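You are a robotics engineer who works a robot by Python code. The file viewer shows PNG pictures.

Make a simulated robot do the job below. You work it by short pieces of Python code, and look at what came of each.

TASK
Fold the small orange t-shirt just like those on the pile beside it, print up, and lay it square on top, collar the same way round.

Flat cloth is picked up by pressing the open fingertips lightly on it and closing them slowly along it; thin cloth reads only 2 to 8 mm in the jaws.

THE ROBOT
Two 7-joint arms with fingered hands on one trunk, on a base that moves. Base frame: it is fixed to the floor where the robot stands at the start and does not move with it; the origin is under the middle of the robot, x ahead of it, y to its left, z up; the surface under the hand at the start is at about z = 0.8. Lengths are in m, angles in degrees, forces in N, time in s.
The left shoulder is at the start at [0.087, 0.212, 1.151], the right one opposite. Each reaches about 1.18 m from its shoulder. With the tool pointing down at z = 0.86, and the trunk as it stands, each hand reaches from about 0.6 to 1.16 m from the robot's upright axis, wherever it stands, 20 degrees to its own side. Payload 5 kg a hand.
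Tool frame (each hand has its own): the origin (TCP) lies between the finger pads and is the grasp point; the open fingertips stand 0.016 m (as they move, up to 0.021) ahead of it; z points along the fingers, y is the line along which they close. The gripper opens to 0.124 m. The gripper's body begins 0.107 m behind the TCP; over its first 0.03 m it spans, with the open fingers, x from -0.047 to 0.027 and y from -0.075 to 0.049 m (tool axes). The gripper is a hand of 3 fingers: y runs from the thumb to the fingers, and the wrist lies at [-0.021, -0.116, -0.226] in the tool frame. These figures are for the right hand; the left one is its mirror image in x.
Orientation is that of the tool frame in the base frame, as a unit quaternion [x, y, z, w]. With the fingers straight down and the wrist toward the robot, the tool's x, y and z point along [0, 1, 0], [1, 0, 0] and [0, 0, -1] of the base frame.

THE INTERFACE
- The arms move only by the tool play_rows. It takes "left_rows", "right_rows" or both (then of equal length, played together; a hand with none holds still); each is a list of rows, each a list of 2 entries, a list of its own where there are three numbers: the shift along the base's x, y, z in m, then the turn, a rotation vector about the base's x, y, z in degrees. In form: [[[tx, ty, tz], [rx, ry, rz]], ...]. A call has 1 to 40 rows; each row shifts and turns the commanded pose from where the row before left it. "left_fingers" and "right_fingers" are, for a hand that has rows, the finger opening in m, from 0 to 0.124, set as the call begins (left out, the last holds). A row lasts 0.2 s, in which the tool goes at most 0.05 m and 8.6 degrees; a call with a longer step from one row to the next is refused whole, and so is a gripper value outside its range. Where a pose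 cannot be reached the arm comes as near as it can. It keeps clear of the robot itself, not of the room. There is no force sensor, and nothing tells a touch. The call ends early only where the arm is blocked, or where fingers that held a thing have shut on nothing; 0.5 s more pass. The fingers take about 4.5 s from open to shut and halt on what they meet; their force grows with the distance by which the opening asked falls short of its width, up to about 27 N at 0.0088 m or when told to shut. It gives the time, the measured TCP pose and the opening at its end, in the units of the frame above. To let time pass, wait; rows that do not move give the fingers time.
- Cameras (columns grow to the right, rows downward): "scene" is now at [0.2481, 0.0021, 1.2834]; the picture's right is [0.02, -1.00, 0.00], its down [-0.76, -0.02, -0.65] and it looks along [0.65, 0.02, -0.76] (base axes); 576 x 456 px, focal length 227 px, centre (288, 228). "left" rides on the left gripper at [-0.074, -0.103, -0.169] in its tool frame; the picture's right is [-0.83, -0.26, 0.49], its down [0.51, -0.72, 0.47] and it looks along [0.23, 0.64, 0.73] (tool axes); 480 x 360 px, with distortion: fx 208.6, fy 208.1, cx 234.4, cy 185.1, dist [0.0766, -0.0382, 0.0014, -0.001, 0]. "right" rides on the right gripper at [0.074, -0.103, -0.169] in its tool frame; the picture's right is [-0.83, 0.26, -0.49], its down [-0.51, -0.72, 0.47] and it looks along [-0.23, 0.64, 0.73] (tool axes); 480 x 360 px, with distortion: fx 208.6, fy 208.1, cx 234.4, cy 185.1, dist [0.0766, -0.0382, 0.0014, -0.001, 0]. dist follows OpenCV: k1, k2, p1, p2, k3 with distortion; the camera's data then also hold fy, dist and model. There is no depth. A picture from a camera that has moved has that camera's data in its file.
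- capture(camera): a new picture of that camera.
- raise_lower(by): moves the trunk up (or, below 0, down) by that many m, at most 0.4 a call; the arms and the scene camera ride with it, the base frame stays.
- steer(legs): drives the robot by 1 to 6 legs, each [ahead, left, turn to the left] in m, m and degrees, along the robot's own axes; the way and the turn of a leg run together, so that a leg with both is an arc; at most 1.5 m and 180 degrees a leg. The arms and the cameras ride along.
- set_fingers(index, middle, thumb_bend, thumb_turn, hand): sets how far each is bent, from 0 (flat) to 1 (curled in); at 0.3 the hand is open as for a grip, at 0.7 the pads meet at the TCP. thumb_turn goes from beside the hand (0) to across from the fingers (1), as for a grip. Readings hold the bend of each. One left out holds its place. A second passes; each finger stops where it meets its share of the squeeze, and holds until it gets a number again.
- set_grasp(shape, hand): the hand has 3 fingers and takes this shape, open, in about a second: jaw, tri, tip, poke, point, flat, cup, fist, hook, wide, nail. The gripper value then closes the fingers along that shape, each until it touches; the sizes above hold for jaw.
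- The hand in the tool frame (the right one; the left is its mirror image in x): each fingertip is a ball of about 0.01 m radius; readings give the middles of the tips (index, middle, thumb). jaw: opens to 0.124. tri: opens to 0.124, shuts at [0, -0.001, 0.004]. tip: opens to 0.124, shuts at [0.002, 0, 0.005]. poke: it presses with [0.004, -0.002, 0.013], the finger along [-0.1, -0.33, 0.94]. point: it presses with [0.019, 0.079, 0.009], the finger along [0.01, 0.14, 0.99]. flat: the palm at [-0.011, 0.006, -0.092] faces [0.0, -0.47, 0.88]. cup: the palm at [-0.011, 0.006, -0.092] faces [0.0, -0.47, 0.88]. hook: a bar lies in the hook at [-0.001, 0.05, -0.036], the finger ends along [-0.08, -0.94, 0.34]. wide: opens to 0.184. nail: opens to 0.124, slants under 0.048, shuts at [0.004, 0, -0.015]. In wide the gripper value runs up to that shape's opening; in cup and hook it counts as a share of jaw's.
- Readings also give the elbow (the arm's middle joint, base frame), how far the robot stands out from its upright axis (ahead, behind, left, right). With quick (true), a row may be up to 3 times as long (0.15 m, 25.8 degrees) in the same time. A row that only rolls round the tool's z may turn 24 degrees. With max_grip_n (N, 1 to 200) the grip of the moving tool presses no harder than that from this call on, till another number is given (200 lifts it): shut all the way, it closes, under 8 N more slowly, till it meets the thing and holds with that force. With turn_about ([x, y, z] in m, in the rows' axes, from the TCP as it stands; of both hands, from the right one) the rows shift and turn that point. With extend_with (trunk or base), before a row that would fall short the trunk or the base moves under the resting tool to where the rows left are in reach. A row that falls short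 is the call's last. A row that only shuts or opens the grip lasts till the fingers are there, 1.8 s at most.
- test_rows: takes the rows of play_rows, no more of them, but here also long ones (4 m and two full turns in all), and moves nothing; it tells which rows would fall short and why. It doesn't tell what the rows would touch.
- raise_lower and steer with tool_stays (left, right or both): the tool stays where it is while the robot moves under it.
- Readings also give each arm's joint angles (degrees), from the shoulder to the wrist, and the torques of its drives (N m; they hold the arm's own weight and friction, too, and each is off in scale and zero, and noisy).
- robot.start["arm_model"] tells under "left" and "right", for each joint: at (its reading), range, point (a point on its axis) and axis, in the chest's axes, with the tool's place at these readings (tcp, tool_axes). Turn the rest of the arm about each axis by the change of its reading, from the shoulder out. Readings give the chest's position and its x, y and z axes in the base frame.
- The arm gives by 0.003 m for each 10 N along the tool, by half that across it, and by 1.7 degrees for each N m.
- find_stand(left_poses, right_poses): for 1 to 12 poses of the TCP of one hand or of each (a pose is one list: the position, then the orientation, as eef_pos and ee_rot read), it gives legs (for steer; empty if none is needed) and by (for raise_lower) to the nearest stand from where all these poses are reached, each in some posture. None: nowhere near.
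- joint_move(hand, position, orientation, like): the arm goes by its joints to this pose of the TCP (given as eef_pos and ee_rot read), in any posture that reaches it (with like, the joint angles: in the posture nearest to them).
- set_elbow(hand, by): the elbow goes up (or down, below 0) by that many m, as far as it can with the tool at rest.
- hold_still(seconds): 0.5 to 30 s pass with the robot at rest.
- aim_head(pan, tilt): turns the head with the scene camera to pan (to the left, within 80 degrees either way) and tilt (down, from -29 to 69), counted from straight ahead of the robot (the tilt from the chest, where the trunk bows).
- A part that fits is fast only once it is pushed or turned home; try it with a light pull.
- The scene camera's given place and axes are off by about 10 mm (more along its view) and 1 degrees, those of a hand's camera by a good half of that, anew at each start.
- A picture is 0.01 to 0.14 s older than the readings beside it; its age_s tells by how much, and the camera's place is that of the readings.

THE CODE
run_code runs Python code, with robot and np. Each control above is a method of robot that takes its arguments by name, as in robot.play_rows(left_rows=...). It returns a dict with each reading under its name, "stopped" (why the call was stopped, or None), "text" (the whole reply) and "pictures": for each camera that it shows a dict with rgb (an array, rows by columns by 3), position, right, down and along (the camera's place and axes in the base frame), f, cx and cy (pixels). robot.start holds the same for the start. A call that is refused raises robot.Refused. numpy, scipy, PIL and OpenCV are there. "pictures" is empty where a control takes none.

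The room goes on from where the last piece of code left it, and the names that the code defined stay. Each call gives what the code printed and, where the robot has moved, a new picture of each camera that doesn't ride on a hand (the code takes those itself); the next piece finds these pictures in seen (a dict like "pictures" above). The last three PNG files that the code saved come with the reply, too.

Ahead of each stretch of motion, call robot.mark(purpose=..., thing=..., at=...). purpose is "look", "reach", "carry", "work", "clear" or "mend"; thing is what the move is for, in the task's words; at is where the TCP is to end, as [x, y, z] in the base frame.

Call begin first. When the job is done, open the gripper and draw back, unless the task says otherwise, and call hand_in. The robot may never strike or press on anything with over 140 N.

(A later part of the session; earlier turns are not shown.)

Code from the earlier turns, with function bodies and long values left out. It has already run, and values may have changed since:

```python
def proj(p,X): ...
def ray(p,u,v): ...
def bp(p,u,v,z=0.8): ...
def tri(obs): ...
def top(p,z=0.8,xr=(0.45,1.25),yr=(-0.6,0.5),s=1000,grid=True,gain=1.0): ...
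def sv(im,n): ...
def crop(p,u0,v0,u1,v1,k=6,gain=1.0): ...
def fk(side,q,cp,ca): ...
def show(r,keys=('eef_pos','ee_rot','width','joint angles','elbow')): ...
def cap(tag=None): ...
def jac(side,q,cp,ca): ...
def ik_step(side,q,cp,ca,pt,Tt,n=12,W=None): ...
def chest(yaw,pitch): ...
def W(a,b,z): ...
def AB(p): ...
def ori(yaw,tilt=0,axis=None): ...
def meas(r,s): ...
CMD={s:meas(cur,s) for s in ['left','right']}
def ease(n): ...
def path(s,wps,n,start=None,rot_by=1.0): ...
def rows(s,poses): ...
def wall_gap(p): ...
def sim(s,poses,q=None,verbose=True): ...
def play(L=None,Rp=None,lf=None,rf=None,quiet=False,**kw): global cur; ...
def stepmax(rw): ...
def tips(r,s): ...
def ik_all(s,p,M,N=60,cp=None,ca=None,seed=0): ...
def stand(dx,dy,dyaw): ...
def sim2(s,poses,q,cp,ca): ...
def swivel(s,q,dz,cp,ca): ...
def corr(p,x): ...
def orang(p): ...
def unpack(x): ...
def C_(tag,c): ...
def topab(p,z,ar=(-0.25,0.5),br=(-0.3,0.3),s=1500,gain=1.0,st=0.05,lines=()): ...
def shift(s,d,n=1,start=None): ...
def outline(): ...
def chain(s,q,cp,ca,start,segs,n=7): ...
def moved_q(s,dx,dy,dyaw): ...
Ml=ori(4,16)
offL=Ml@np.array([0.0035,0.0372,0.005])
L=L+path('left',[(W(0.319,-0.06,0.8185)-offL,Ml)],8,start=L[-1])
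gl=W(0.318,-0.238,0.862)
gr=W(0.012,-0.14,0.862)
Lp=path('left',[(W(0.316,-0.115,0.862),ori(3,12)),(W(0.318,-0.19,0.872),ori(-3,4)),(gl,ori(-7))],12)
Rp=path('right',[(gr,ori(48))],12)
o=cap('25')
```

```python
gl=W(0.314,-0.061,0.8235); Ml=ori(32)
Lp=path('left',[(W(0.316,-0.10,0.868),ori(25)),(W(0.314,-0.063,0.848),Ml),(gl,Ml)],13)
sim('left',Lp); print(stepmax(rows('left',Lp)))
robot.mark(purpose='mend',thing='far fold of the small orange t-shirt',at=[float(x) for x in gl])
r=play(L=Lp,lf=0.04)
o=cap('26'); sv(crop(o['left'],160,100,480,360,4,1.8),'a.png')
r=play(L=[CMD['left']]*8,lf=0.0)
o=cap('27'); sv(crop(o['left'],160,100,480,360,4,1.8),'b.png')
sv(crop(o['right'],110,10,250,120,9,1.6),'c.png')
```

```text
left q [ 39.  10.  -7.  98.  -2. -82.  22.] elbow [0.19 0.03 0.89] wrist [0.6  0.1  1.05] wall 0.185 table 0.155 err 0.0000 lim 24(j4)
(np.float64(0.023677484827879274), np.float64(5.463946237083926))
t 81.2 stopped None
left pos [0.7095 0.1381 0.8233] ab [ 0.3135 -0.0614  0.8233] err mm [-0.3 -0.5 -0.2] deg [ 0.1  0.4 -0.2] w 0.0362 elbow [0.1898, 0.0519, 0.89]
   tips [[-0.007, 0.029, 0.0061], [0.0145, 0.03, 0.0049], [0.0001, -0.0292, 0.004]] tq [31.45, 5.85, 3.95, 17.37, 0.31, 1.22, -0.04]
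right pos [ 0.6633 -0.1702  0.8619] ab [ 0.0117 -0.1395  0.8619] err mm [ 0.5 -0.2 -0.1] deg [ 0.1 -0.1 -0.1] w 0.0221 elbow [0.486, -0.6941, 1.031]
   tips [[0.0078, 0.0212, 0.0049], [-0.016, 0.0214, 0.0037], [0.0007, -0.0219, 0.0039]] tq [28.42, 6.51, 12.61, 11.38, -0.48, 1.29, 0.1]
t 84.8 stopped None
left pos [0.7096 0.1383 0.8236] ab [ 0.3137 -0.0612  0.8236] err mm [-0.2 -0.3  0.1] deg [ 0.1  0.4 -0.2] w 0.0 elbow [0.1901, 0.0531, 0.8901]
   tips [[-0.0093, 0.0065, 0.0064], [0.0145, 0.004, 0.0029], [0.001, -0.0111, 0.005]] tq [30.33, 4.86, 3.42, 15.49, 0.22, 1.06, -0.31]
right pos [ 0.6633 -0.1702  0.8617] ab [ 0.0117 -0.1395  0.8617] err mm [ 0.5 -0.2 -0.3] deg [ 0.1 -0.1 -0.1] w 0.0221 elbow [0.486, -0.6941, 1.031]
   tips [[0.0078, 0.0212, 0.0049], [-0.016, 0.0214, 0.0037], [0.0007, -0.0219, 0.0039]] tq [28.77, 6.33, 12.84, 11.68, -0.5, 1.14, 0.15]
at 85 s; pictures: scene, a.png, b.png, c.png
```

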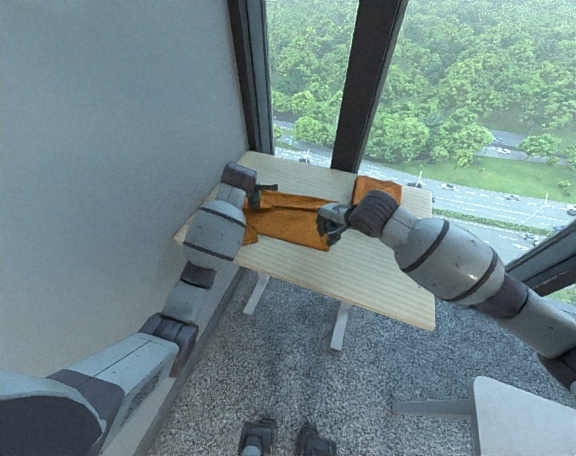

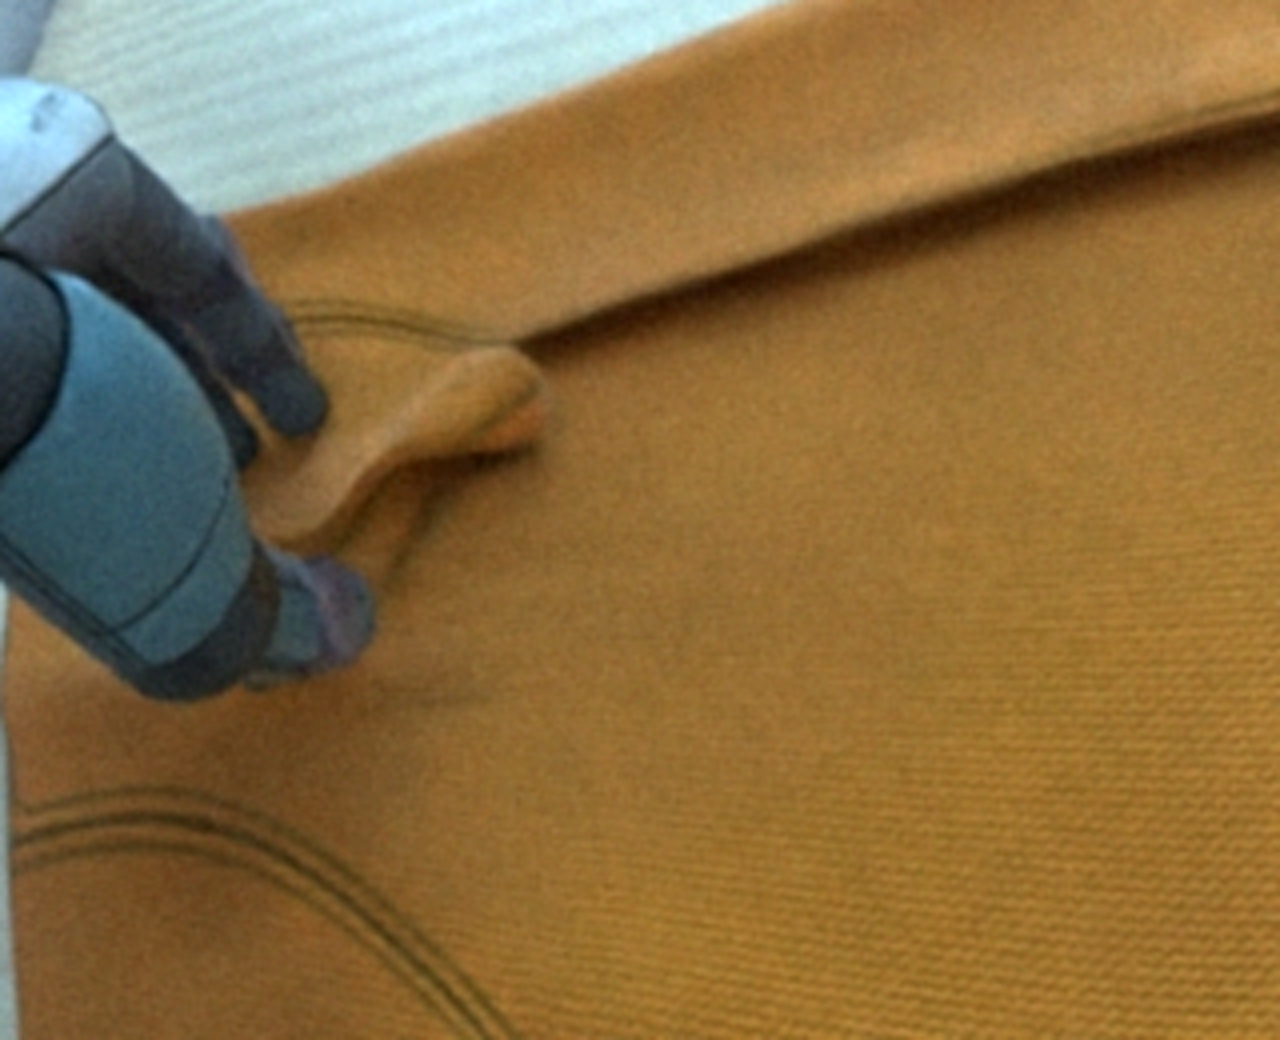

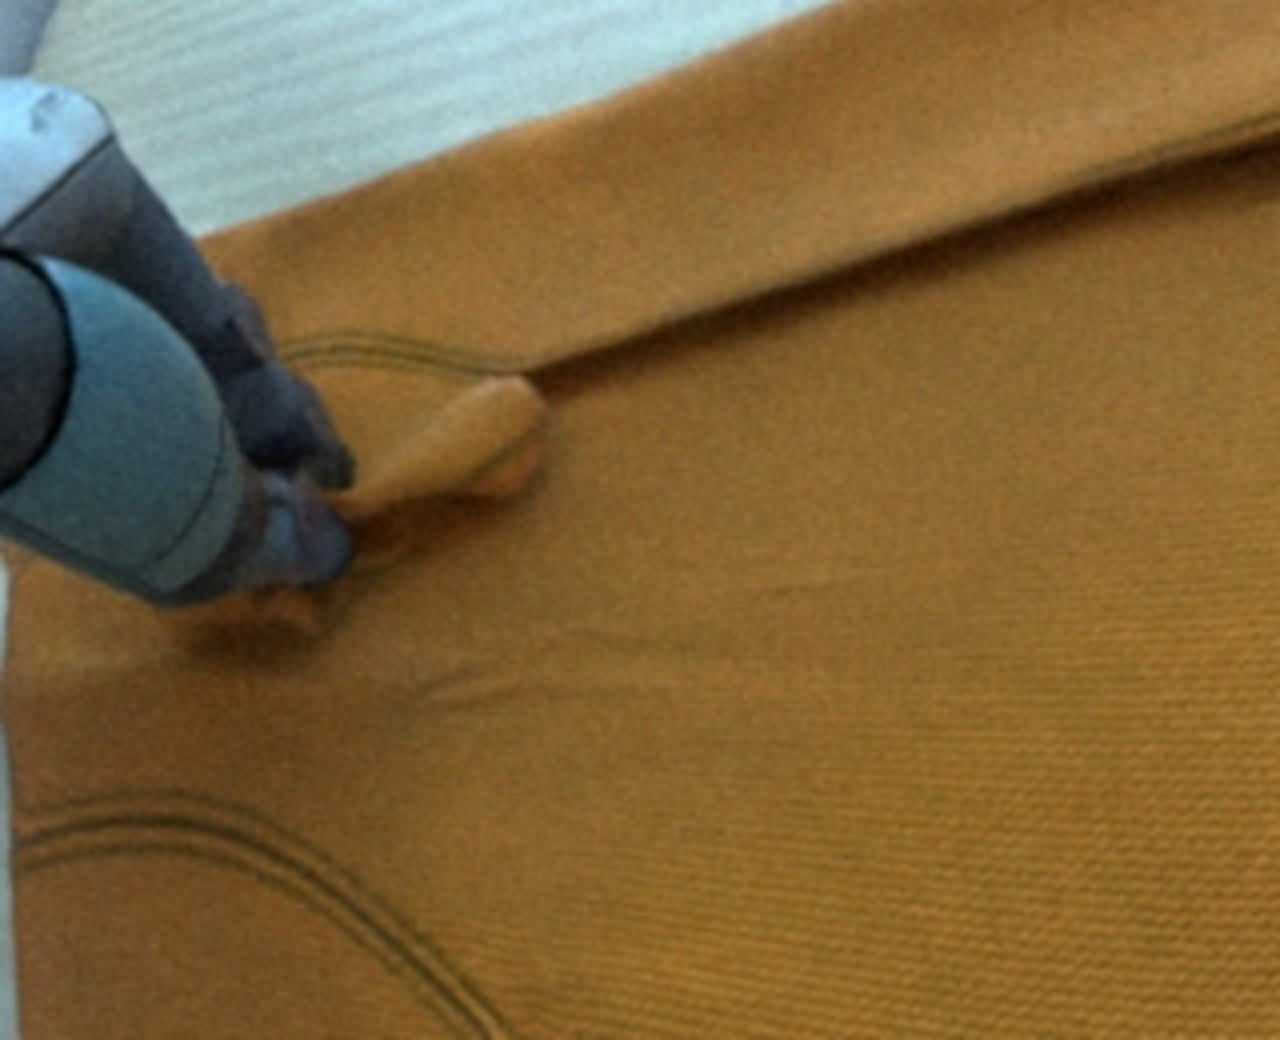

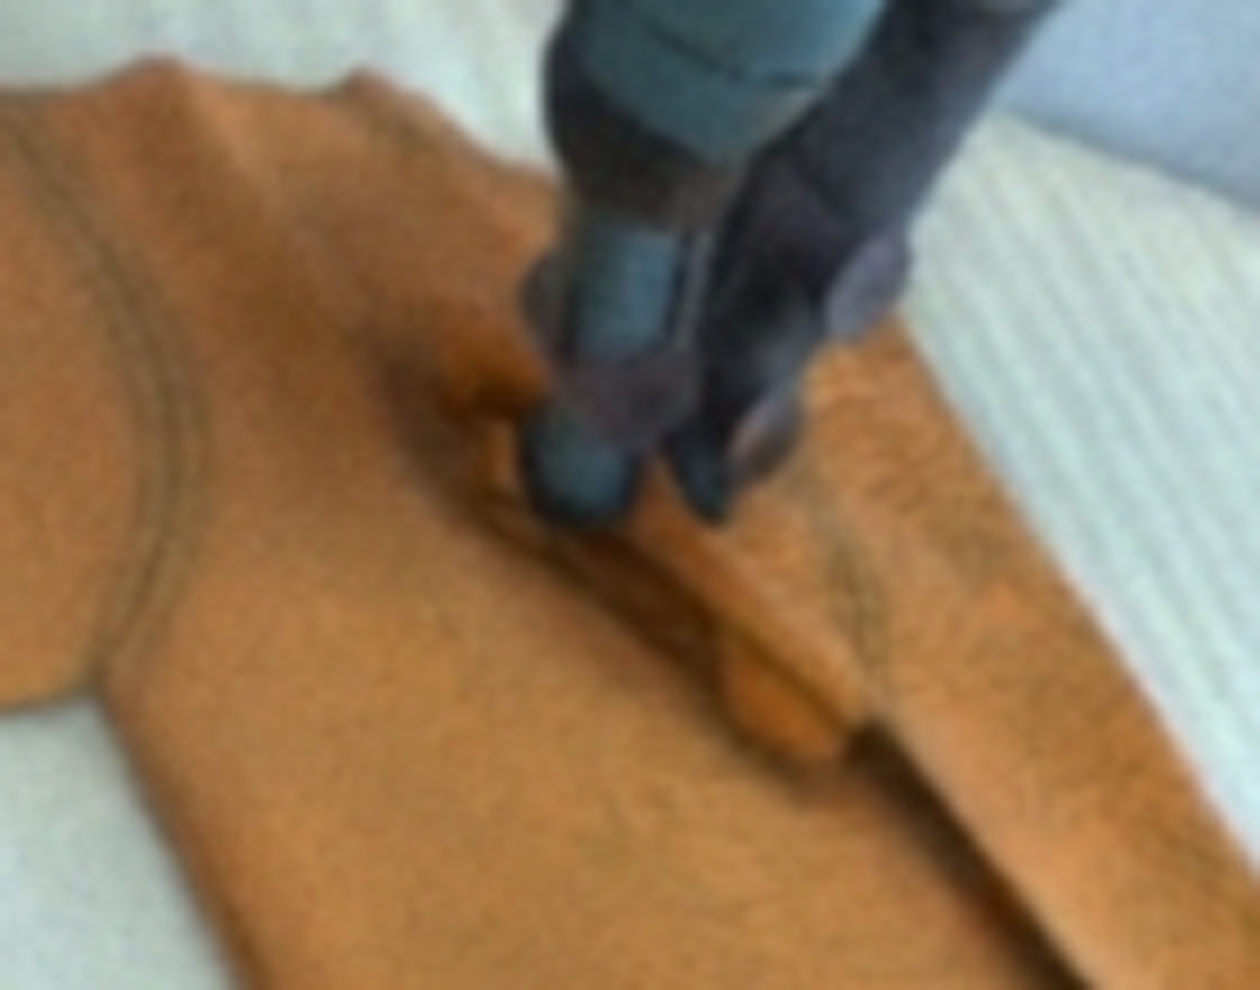

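```python
Lp=path('left',[(W(0.317,-0.04,0.85),Ml),(W(0.322,0.018,0.862),Ml)],10)
robot.mark(purpose='mend',thing='far fold of the small orange t-shirt',at=[float(x) for x in W(0.32,0.0,0.828)])
r=play(L=Lp)
o=cap('28'); sv(crop(o['left'],160,100,480,360,4,1.8),'a.png')
sv(crop(o['right'],110,10,290,170,7,1.6),'b.png')
sv(np.hstack([topab(C_('28',c),0.81,ar=(-0.02,0.47),br=(-0.2,0.15),s=1800,gain=g) for c,g in [('right',1.6),('scene',1.3)]]),'c.png')
```

```text
t 87.3 stopped None
left pos [0.7878 0.1541 0.8614] ab [0.3213 0.0182 0.8614] err mm [ 0.3 -0.7 -0.6] deg [ 0.   0.3 -0.3] w 0.0 elbow [0.2637, 0.0781, 0.936]
   tips [[-0.0093, 0.0065, 0.0064], [0.0145, 0.004, 0.0029], [0.001, -0.0111, 0.005]] tq [35.91, 4.48, 6.57, 15.38, 0.25, 1.05, -0.11]
right pos [ 0.6632 -0.1701  0.8617] ab [ 0.0119 -0.1396  0.8617] err mm [ 0.4 -0.1 -0.3] deg [ 0.1 -0.1 -0.1] w 0.0221 elbow [0.486, -0.6941, 1.031]
   tips [[0.0078, 0.0212, 0.0049], [-0.016, 0.0214, 0.0037], [0.0007, -0.0219, 0.0039]] tq [28.86, 6.62, 12.87, 11.7, -0.45, 1.21, 0.13]
at 88 s; pictures: scene, a.png, b.png, c.png
```

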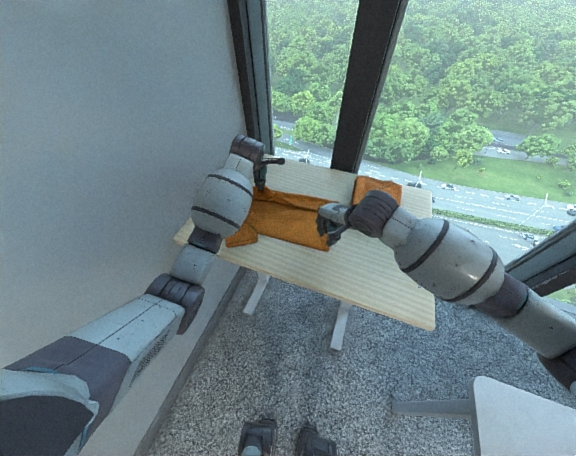

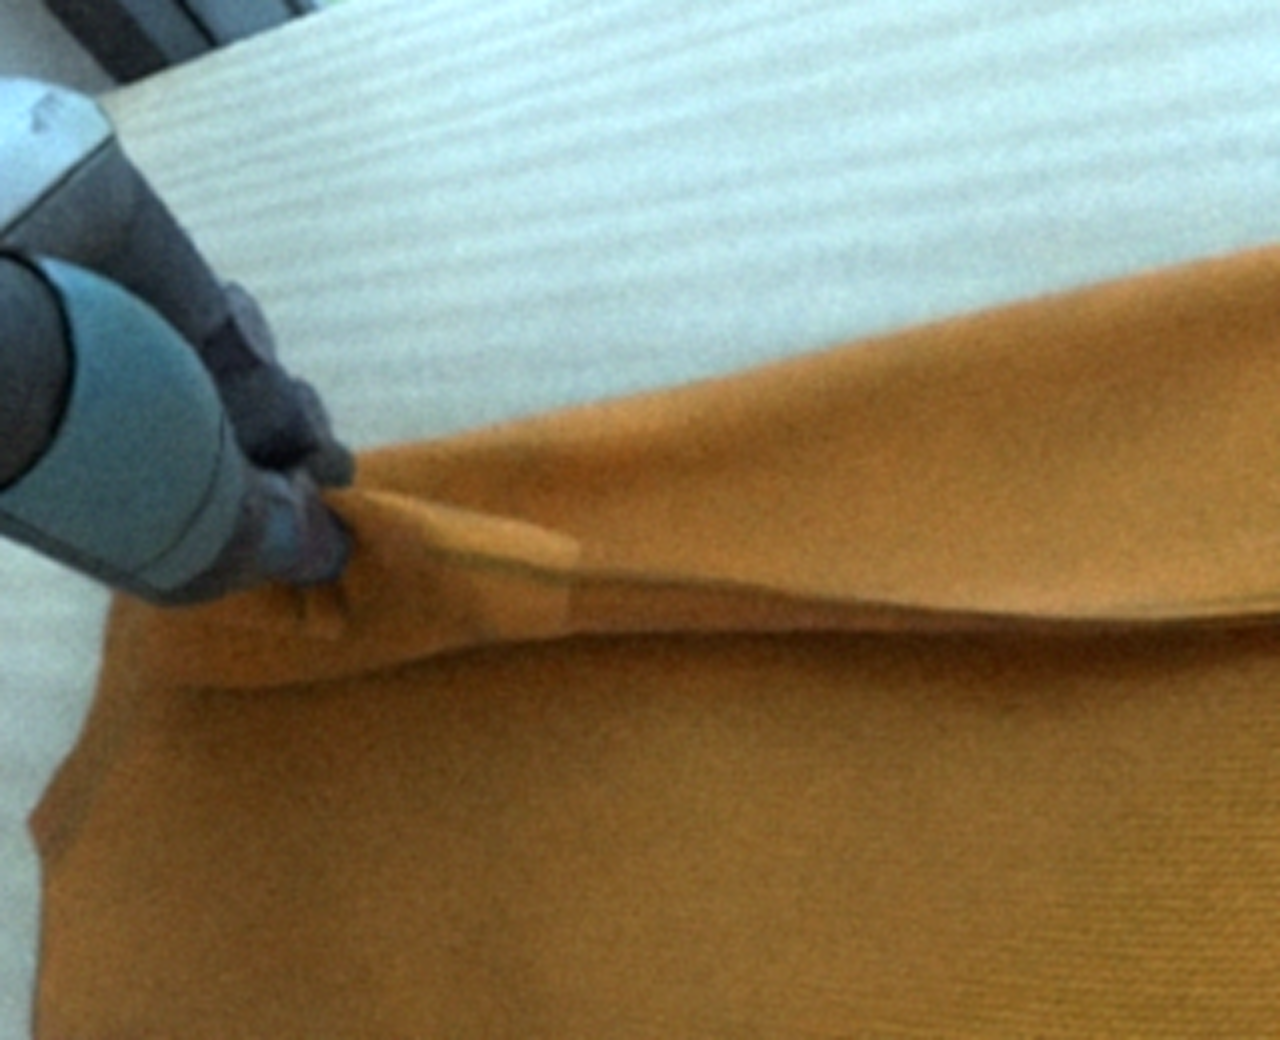

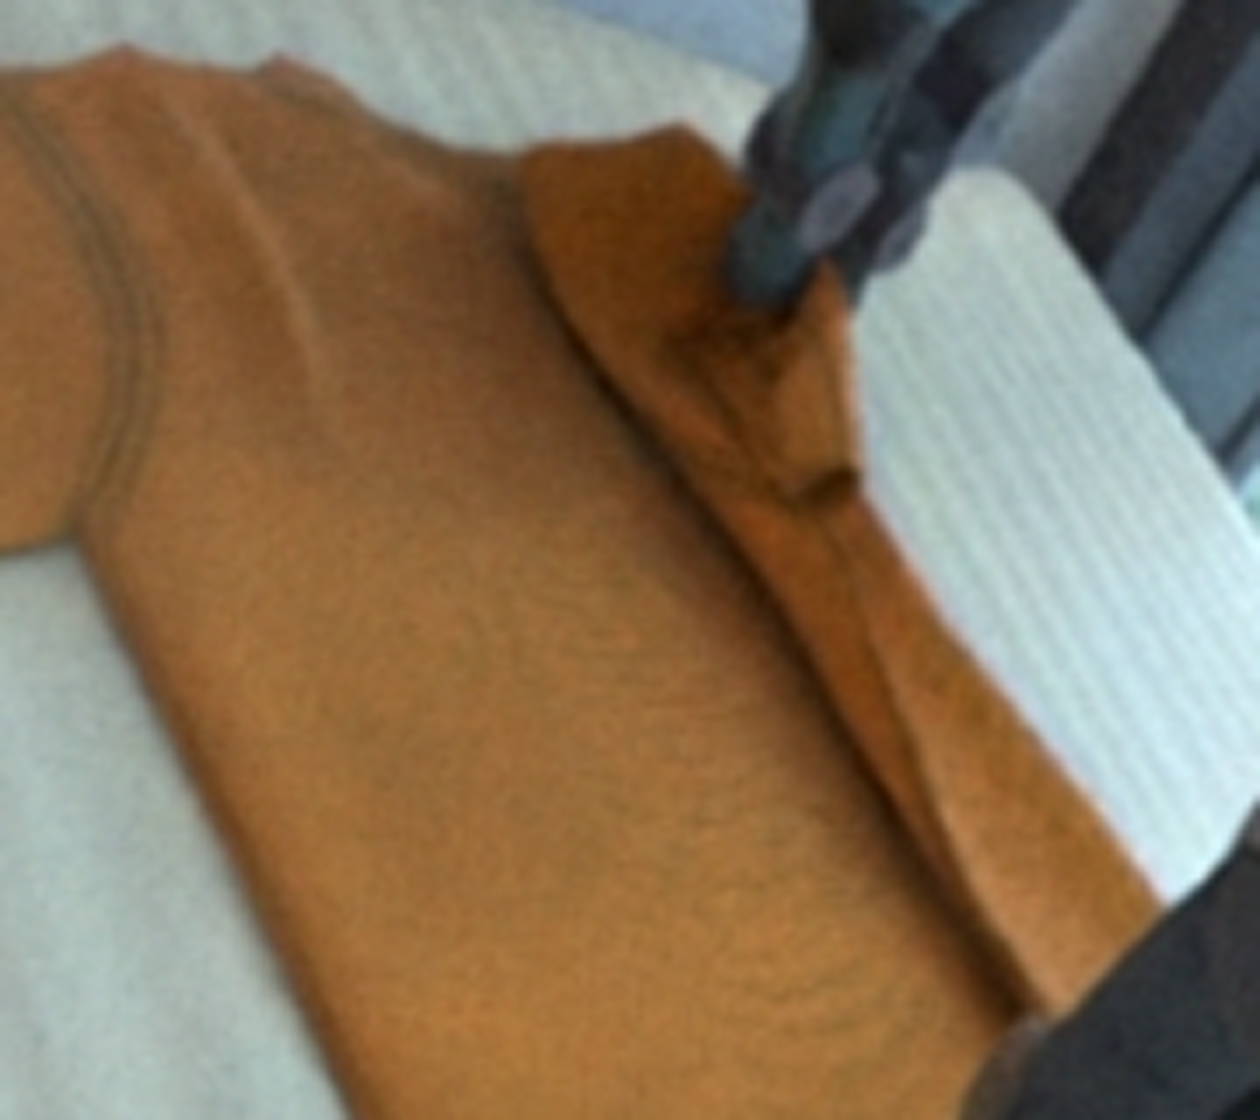

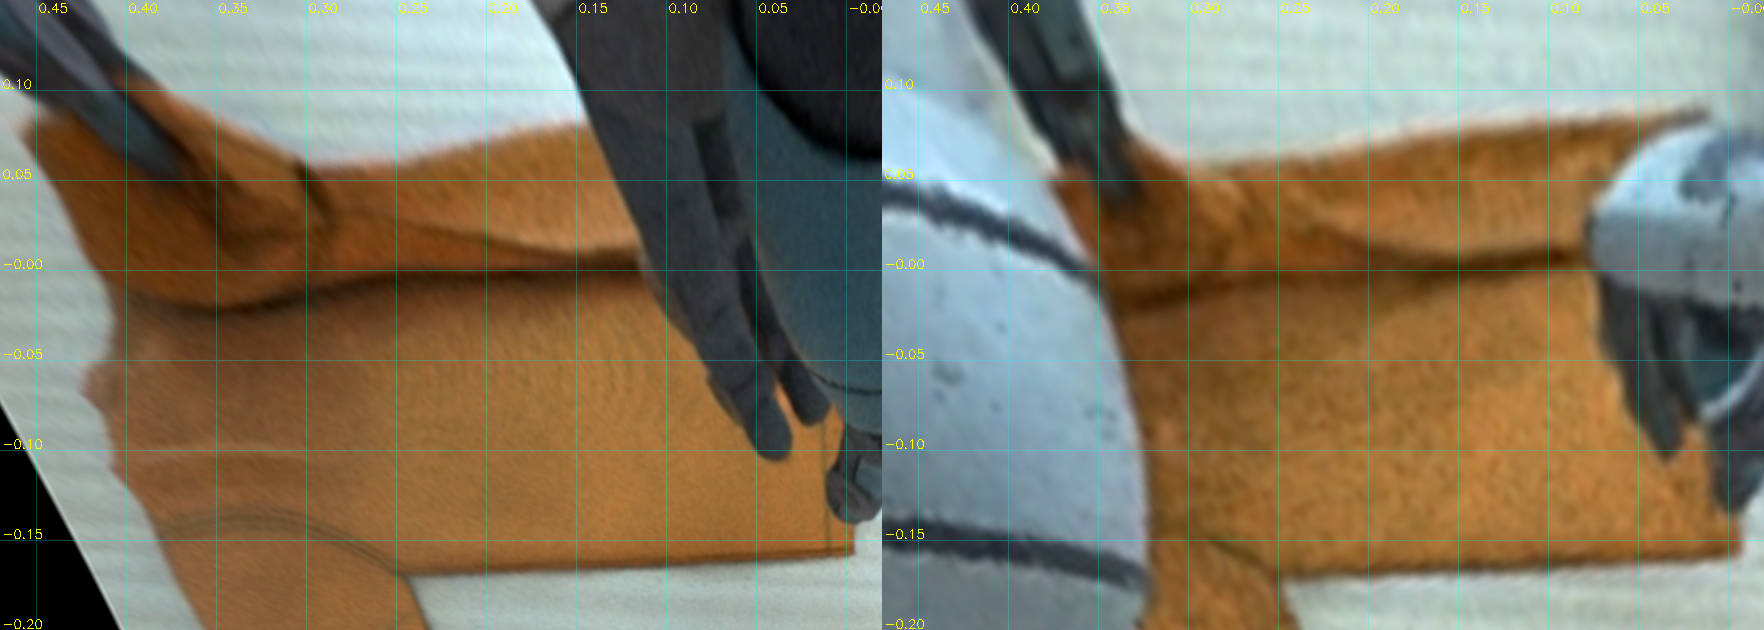

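```python
Lp=path('left',[(W(0.324,0.045,0.905),ori(28,5)),(W(0.326,0.085,0.915),ori(24,10)),(W(0.328,0.118,0.895),ori(22,15))],12)
sim('left',Lp)
r=play(L=Lp)
o=cap('29'); sv(crop(o['left'],160,100,480,360,4,1.8),'a.png')
sv(crop(o['right'],110,0,310,170,6,1.6),'b.png')
sv(np.hstack([topab(C_('29',c),0.805,ar=(-0.02,0.47),br=(-0.2,0.2),s=1800,gain=g) for c,g in [('right',1.6),('scene',1.3)]]),'c.png')
```

```text
left q [ 74.   8. -17.  52.  10. -83.  12.] elbow [0.4  0.08 1.07] wrist [0.83 0.15 1.14] wall 0.232 table 0.181 err 0.0000 lim 28(j6)
t 90.4 stopped None
left pos [0.8868 0.1703 0.8951] ab [0.327  0.1183 0.8951] err mm [ 0.4 -0.9  0.1] deg [ 0.1 -0.1  0.2] w 0.0 elbow [0.4001, 0.0867, 1.0728]
   tips [[-0.0093, 0.0065, 0.0064], [0.0145, 0.004, 0.0029], [0.001, -0.0111, 0.005]] tq [47.58, 2.4, 3.11, 16.32, 0.36, 0.96, -0.15]
right pos [ 0.6633 -0.1701  0.8618] ab [ 0.0118 -0.1395  0.8618] err mm [ 0.5 -0.1 -0.2] deg [ 0.1 -0.1 -0.1] w 0.0221 elbow [0.486, -0.6941, 1.031]
   tips [[0.0078, 0.0212, 0.0049], [-0.016, 0.0214, 0.0037], [0.0007, -0.0219, 0.0039]] tq [28.2, 6.72, 12.89, 11.39, -0.39, 1.28, 0.14]
at 91 s; pictures: scene, a.png, b.png, c.png
```

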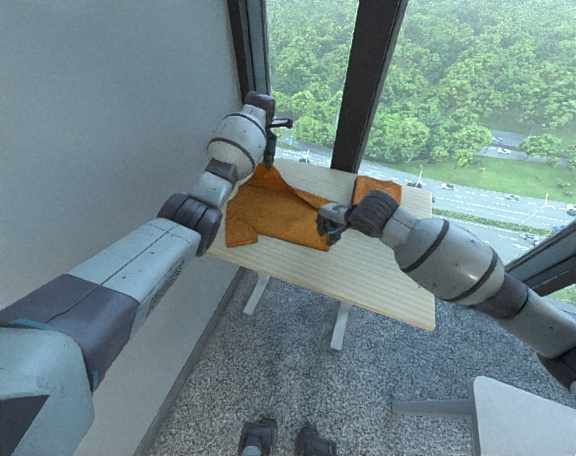

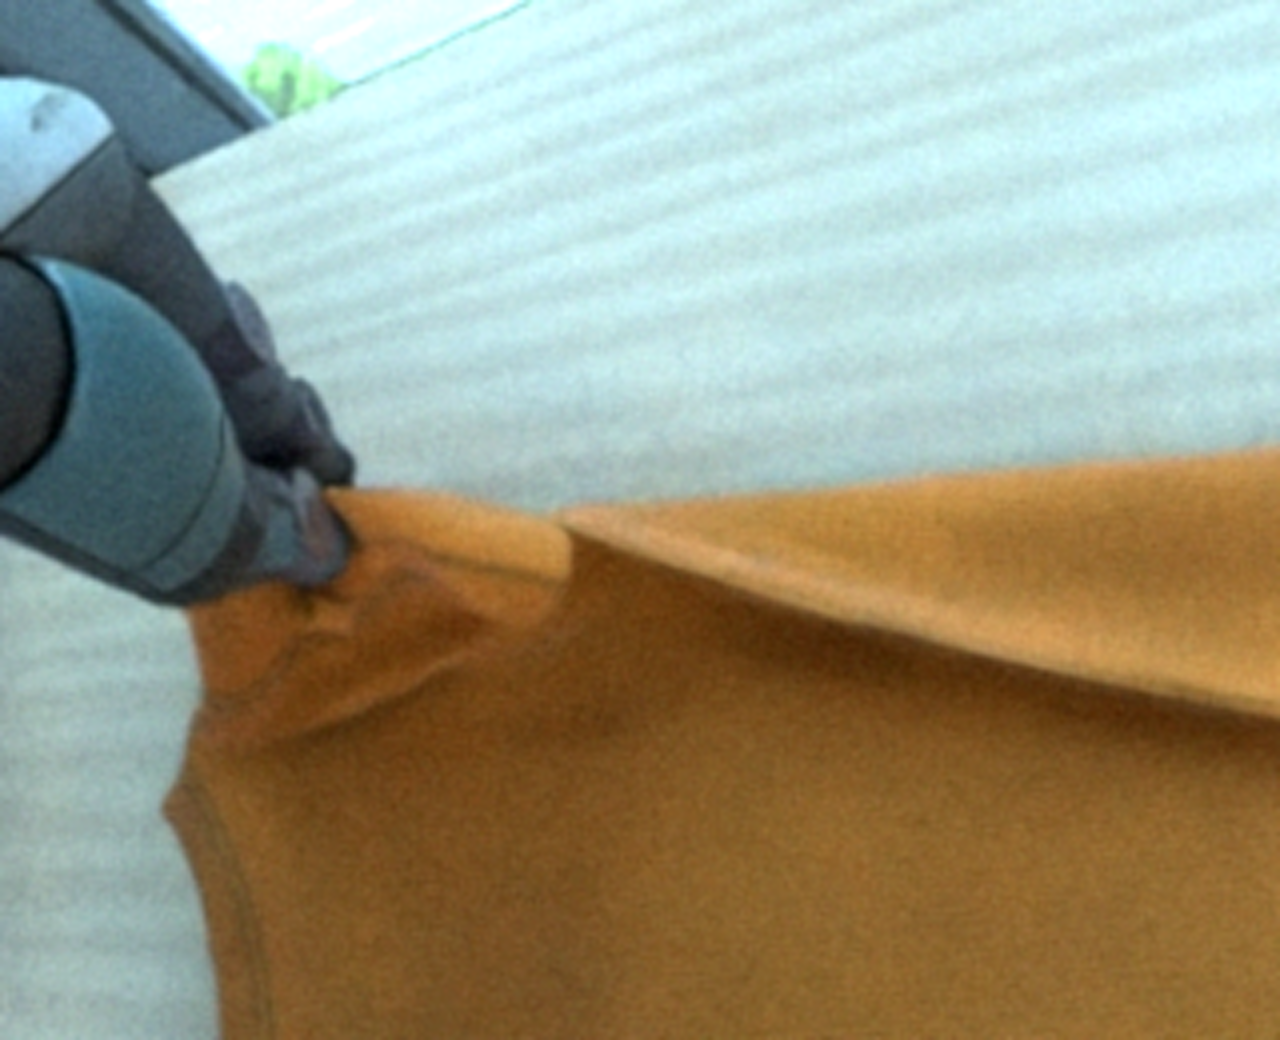

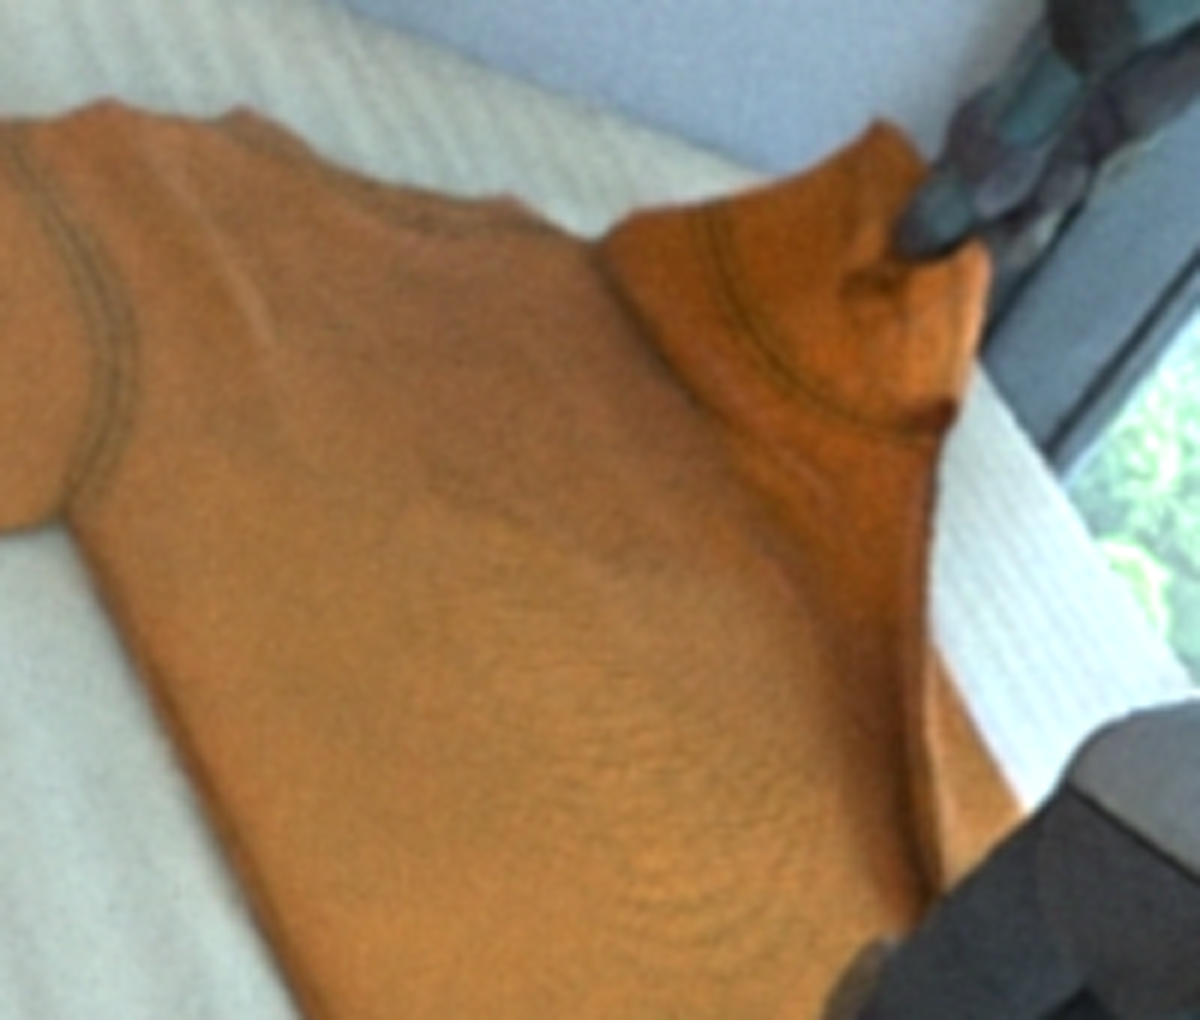

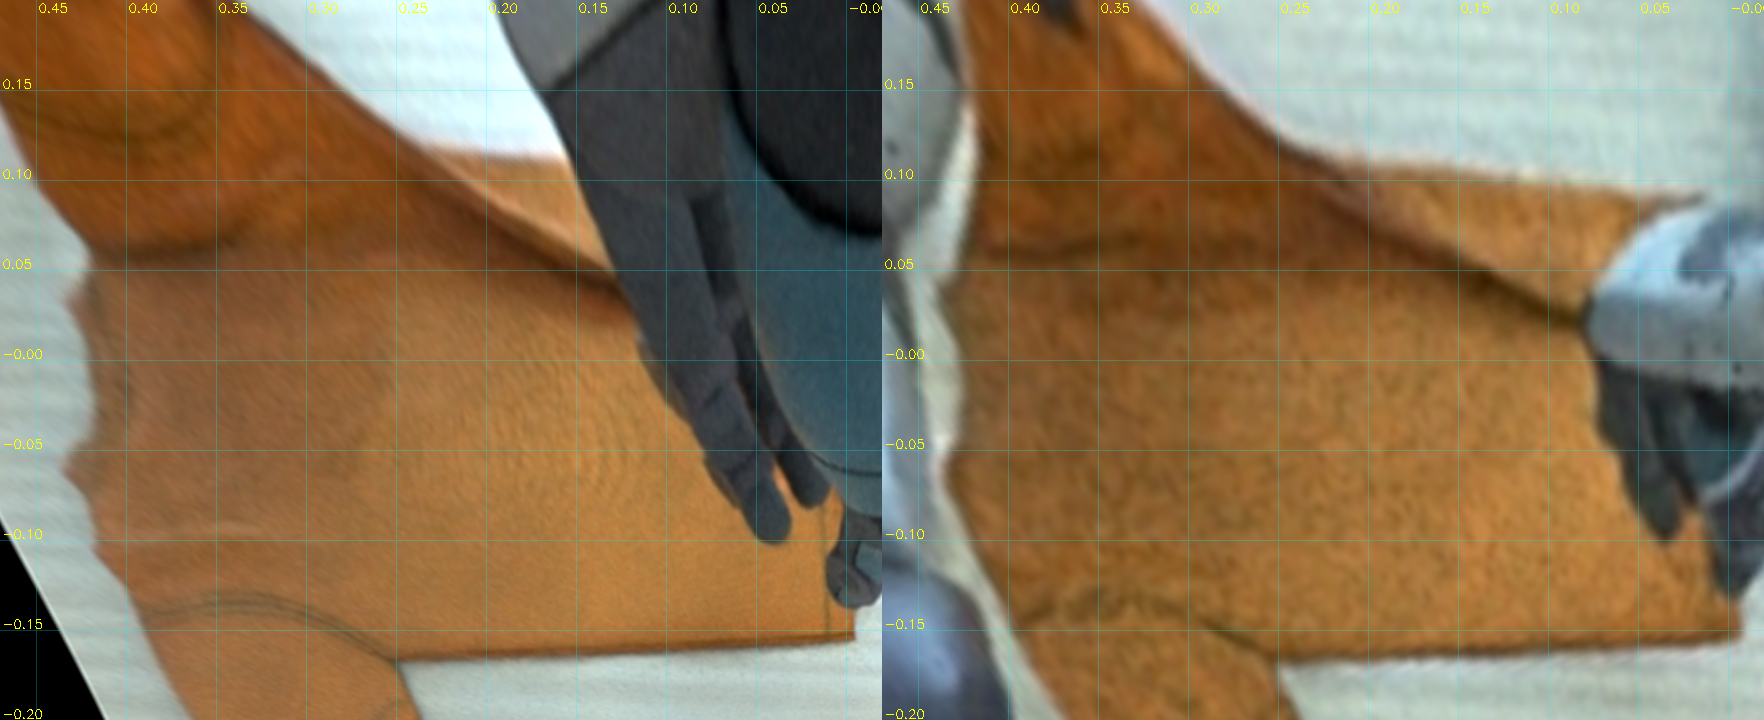

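```python
Lp=path('left',[(W(0.324,0.16,0.882),ori(22,10)),(W(0.320,0.19,0.862),ori(22,5))],7)
sim('left',Lp)
r=play(L=Lp)
o=cap('30'); sv(crop(o['left'],160,100,480,360,4,1.8),'a.png')
sv(crop(o['right'],110,0,330,170,6,1.6),'b.png')
sv(np.hstack([topab(C_('30',c),0.805,ar=(-0.02,0.47),br=(-0.2,0.25),s=1800,gain=g) for c,g in [('right',1.6),('scene',1.3)]]),'c.png')
```

```text
left q [ 78.   6. -21.  37.  12. -62.  14.] elbow [0.43 0.06 1.1 ] wrist [0.86 0.15 1.1 ] wall 0.232 table 0.276 err 0.0000 lim 29(j2)
t 92.6 stopped None
left pos [0.959  0.1703 0.8619] ab [0.3195 0.1901 0.8619] err mm [ 0.2 -0.5 -0.1] deg [0.  0.2 0.1] w 0.0 elbow [0.4299, 0.062, 1.104]
   tips [[-0.0093, 0.0065, 0.0064], [0.0145, 0.004, 0.0029], [0.001, -0.0111, 0.005]] tq [51.9, 0.11, 1.89, 17.8, 0.48, 1.14, -0.19]
right pos [ 0.6634 -0.17    0.8619] ab [ 0.0119 -0.1394  0.8619] err mm [ 0.6 -0.  -0.1] deg [ 0.1 -0.1 -0.1] w 0.0221 elbow [0.486, -0.6941, 1.031]
   tips [[0.0078, 0.0212, 0.0049], [-0.016, 0.0214, 0.0037], [0.0007, -0.0219, 0.0039]] tq [28.28, 6.58, 12.73, 11.36, -0.45, 1.26, 0.15]
at 93 s; pictures: scene, a.png, b.png, c.png
```

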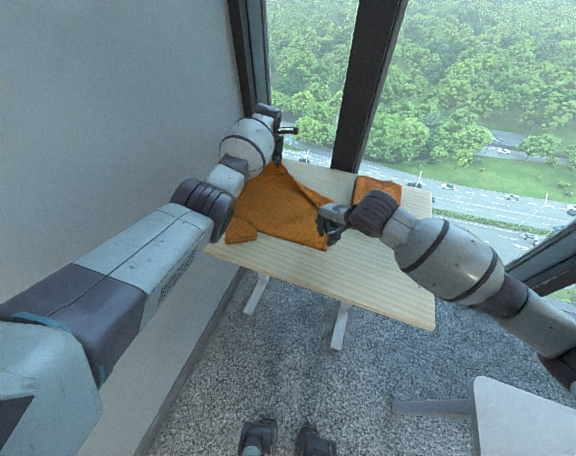

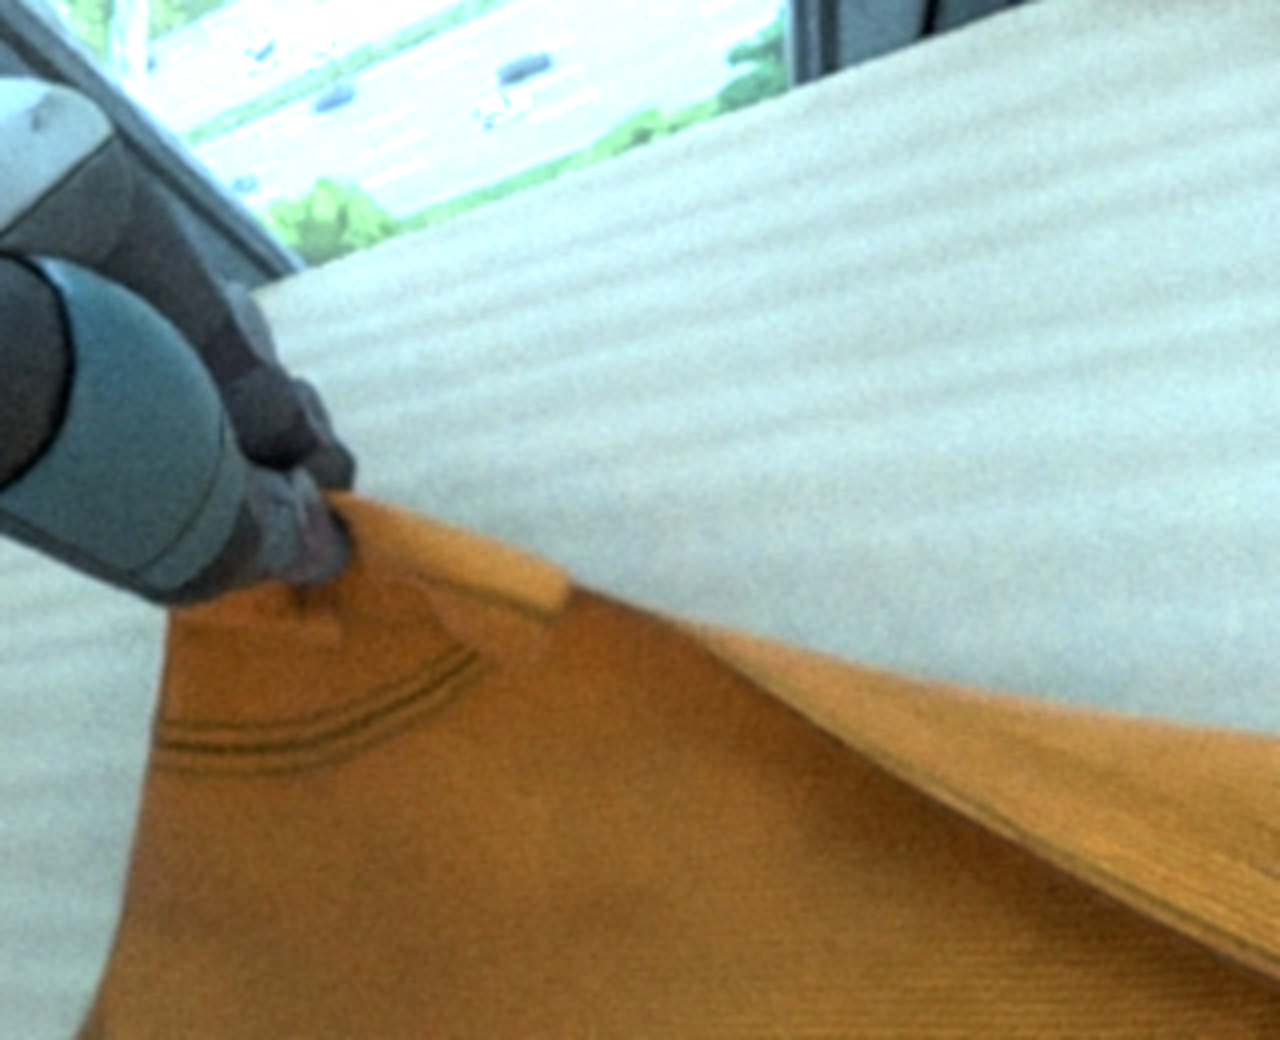

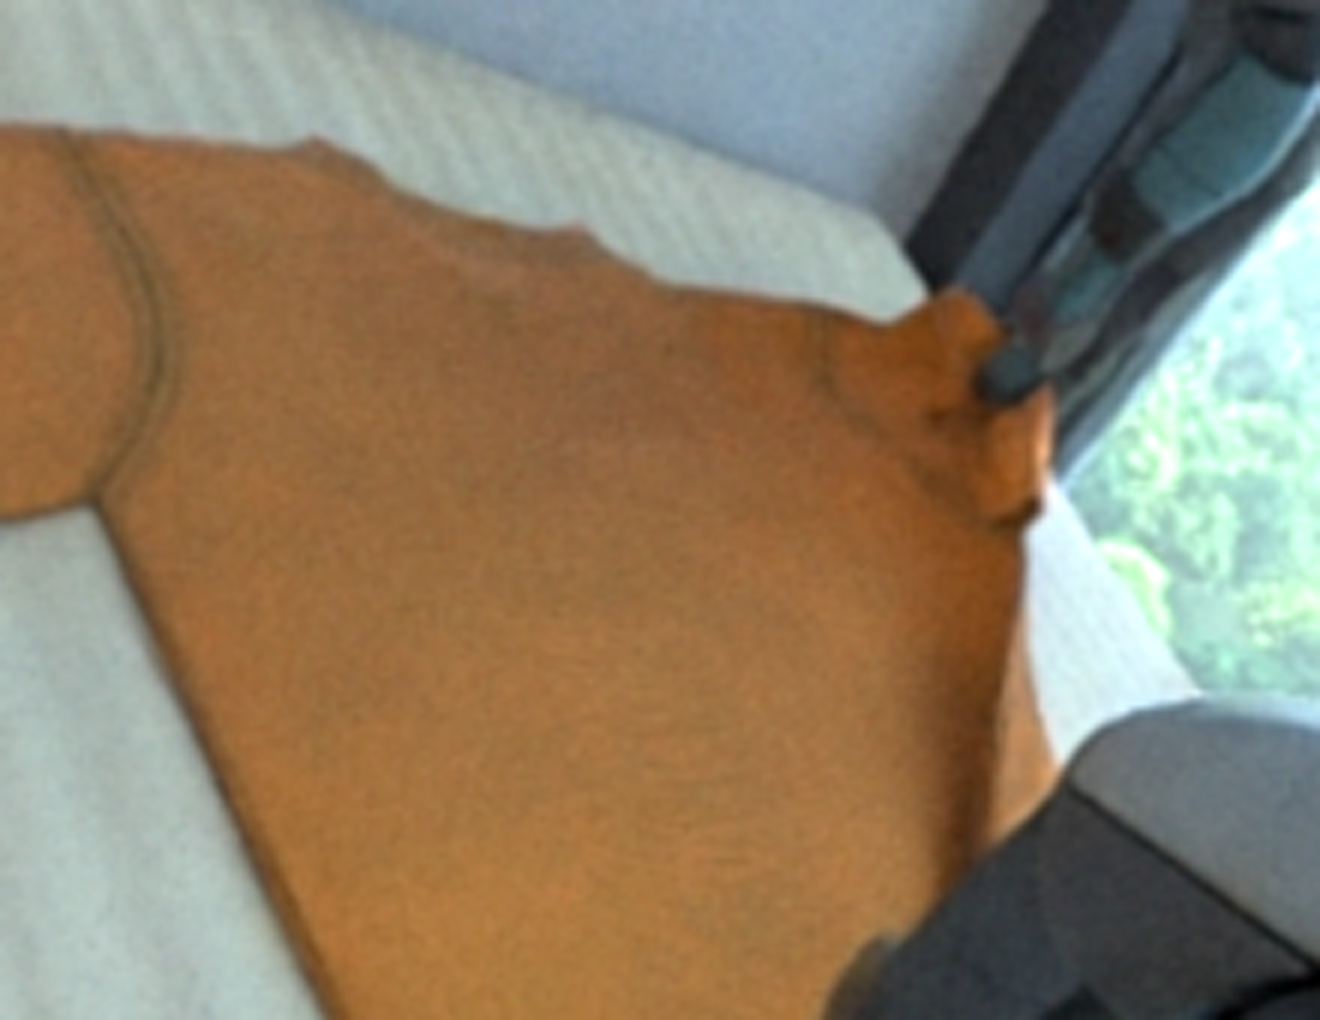

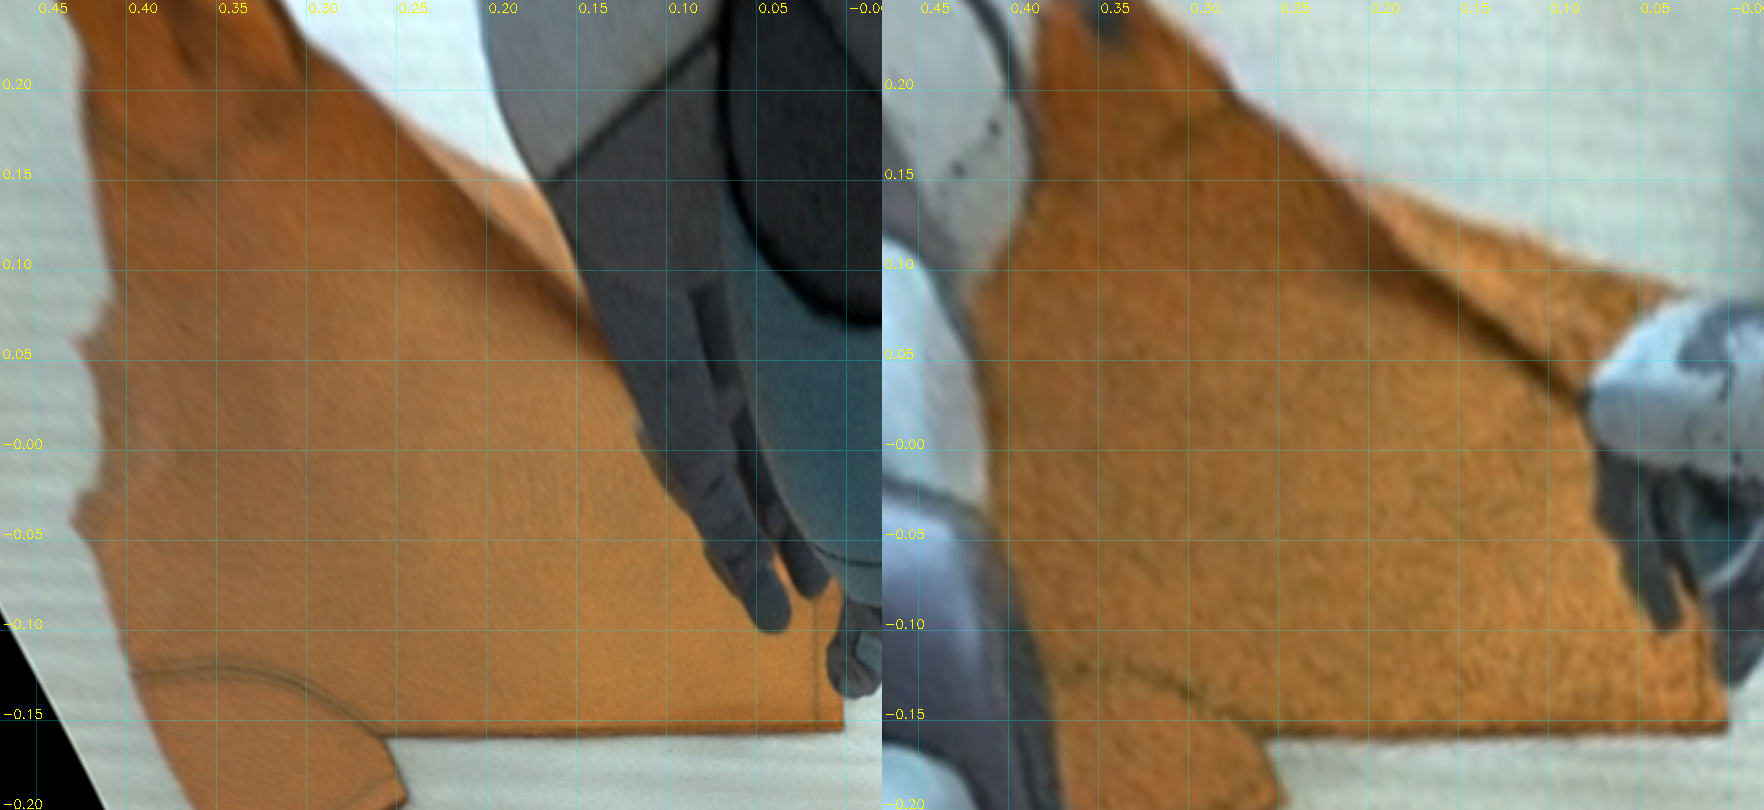

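```python
Lp=path('left',[(W(0.322,0.15,0.882),ori(22,0)),(W(0.324,0.10,0.89),ori(24,-5)),(W(0.325,0.058,0.876),ori(26,-8)),(W(0.326,0.028,0.852),ori(28,-10))],16)
sim('left',Lp)
robot.mark(purpose='work',thing='fold the far side of the small orange t-shirt in',at=[float(x) for x in W(0.326,0.012,0.83)])
r=play(L=Lp)
o=cap('31'); sv(crop(o['left'],160,100,480,360,4,1.8),'a.png')
sv(crop(o['right'],110,0,330,170,6,1.6),'b.png')
sv(np.vstack([topab(C_('31',c),0.81,ar=(-0.02,0.47),br=(-0.1,0.15),s=2000,gain=g) for c,g in [('left',1.8),('scene',1.3)]]),'c.png')
```

```text
left q [ 46.  16. -15.  89.   5. -68.  28.] elbow [0.23 0.1  0.92] wrist [0.65 0.12 1.05] wall 0.225 table 0.171 err 0.0000 lim 29(j2)
t 96.5 stopped None
left pos [0.7969 0.1585 0.852 ] ab [0.3247 0.0277 0.852 ] err mm [-0.2 -1.3 -0. ] deg [ 0.1  0.2 -0.2] w 0.0 elbow [0.2249, 0.0971, 0.9249]
   tips [[-0.0093, 0.0065, 0.0064], [0.0145, 0.004, 0.0029], [0.0017, -0.0104, 0.0045]] tq [35.57, 4.85, 6.17, 15.43, 0.18, 1.27, -0.16]
right pos [ 0.6633 -0.1701  0.8618] ab [ 0.0118 -0.1395  0.8618] err mm [ 0.5 -0.1 -0.2] deg [ 0.1 -0.1 -0.1] w 0.0221 elbow [0.4858, -0.695, 1.031]
   tips [[0.0078, 0.0212, 0.0049], [-0.016, 0.0214, 0.0037], [0.0007, -0.0219, 0.0039]] tq [28.78, 5.83, 12.7, 11.57, -0.53, 1.1, 0.17]
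at 97 s; pictures: scene, a.png, b.png, c.png
```

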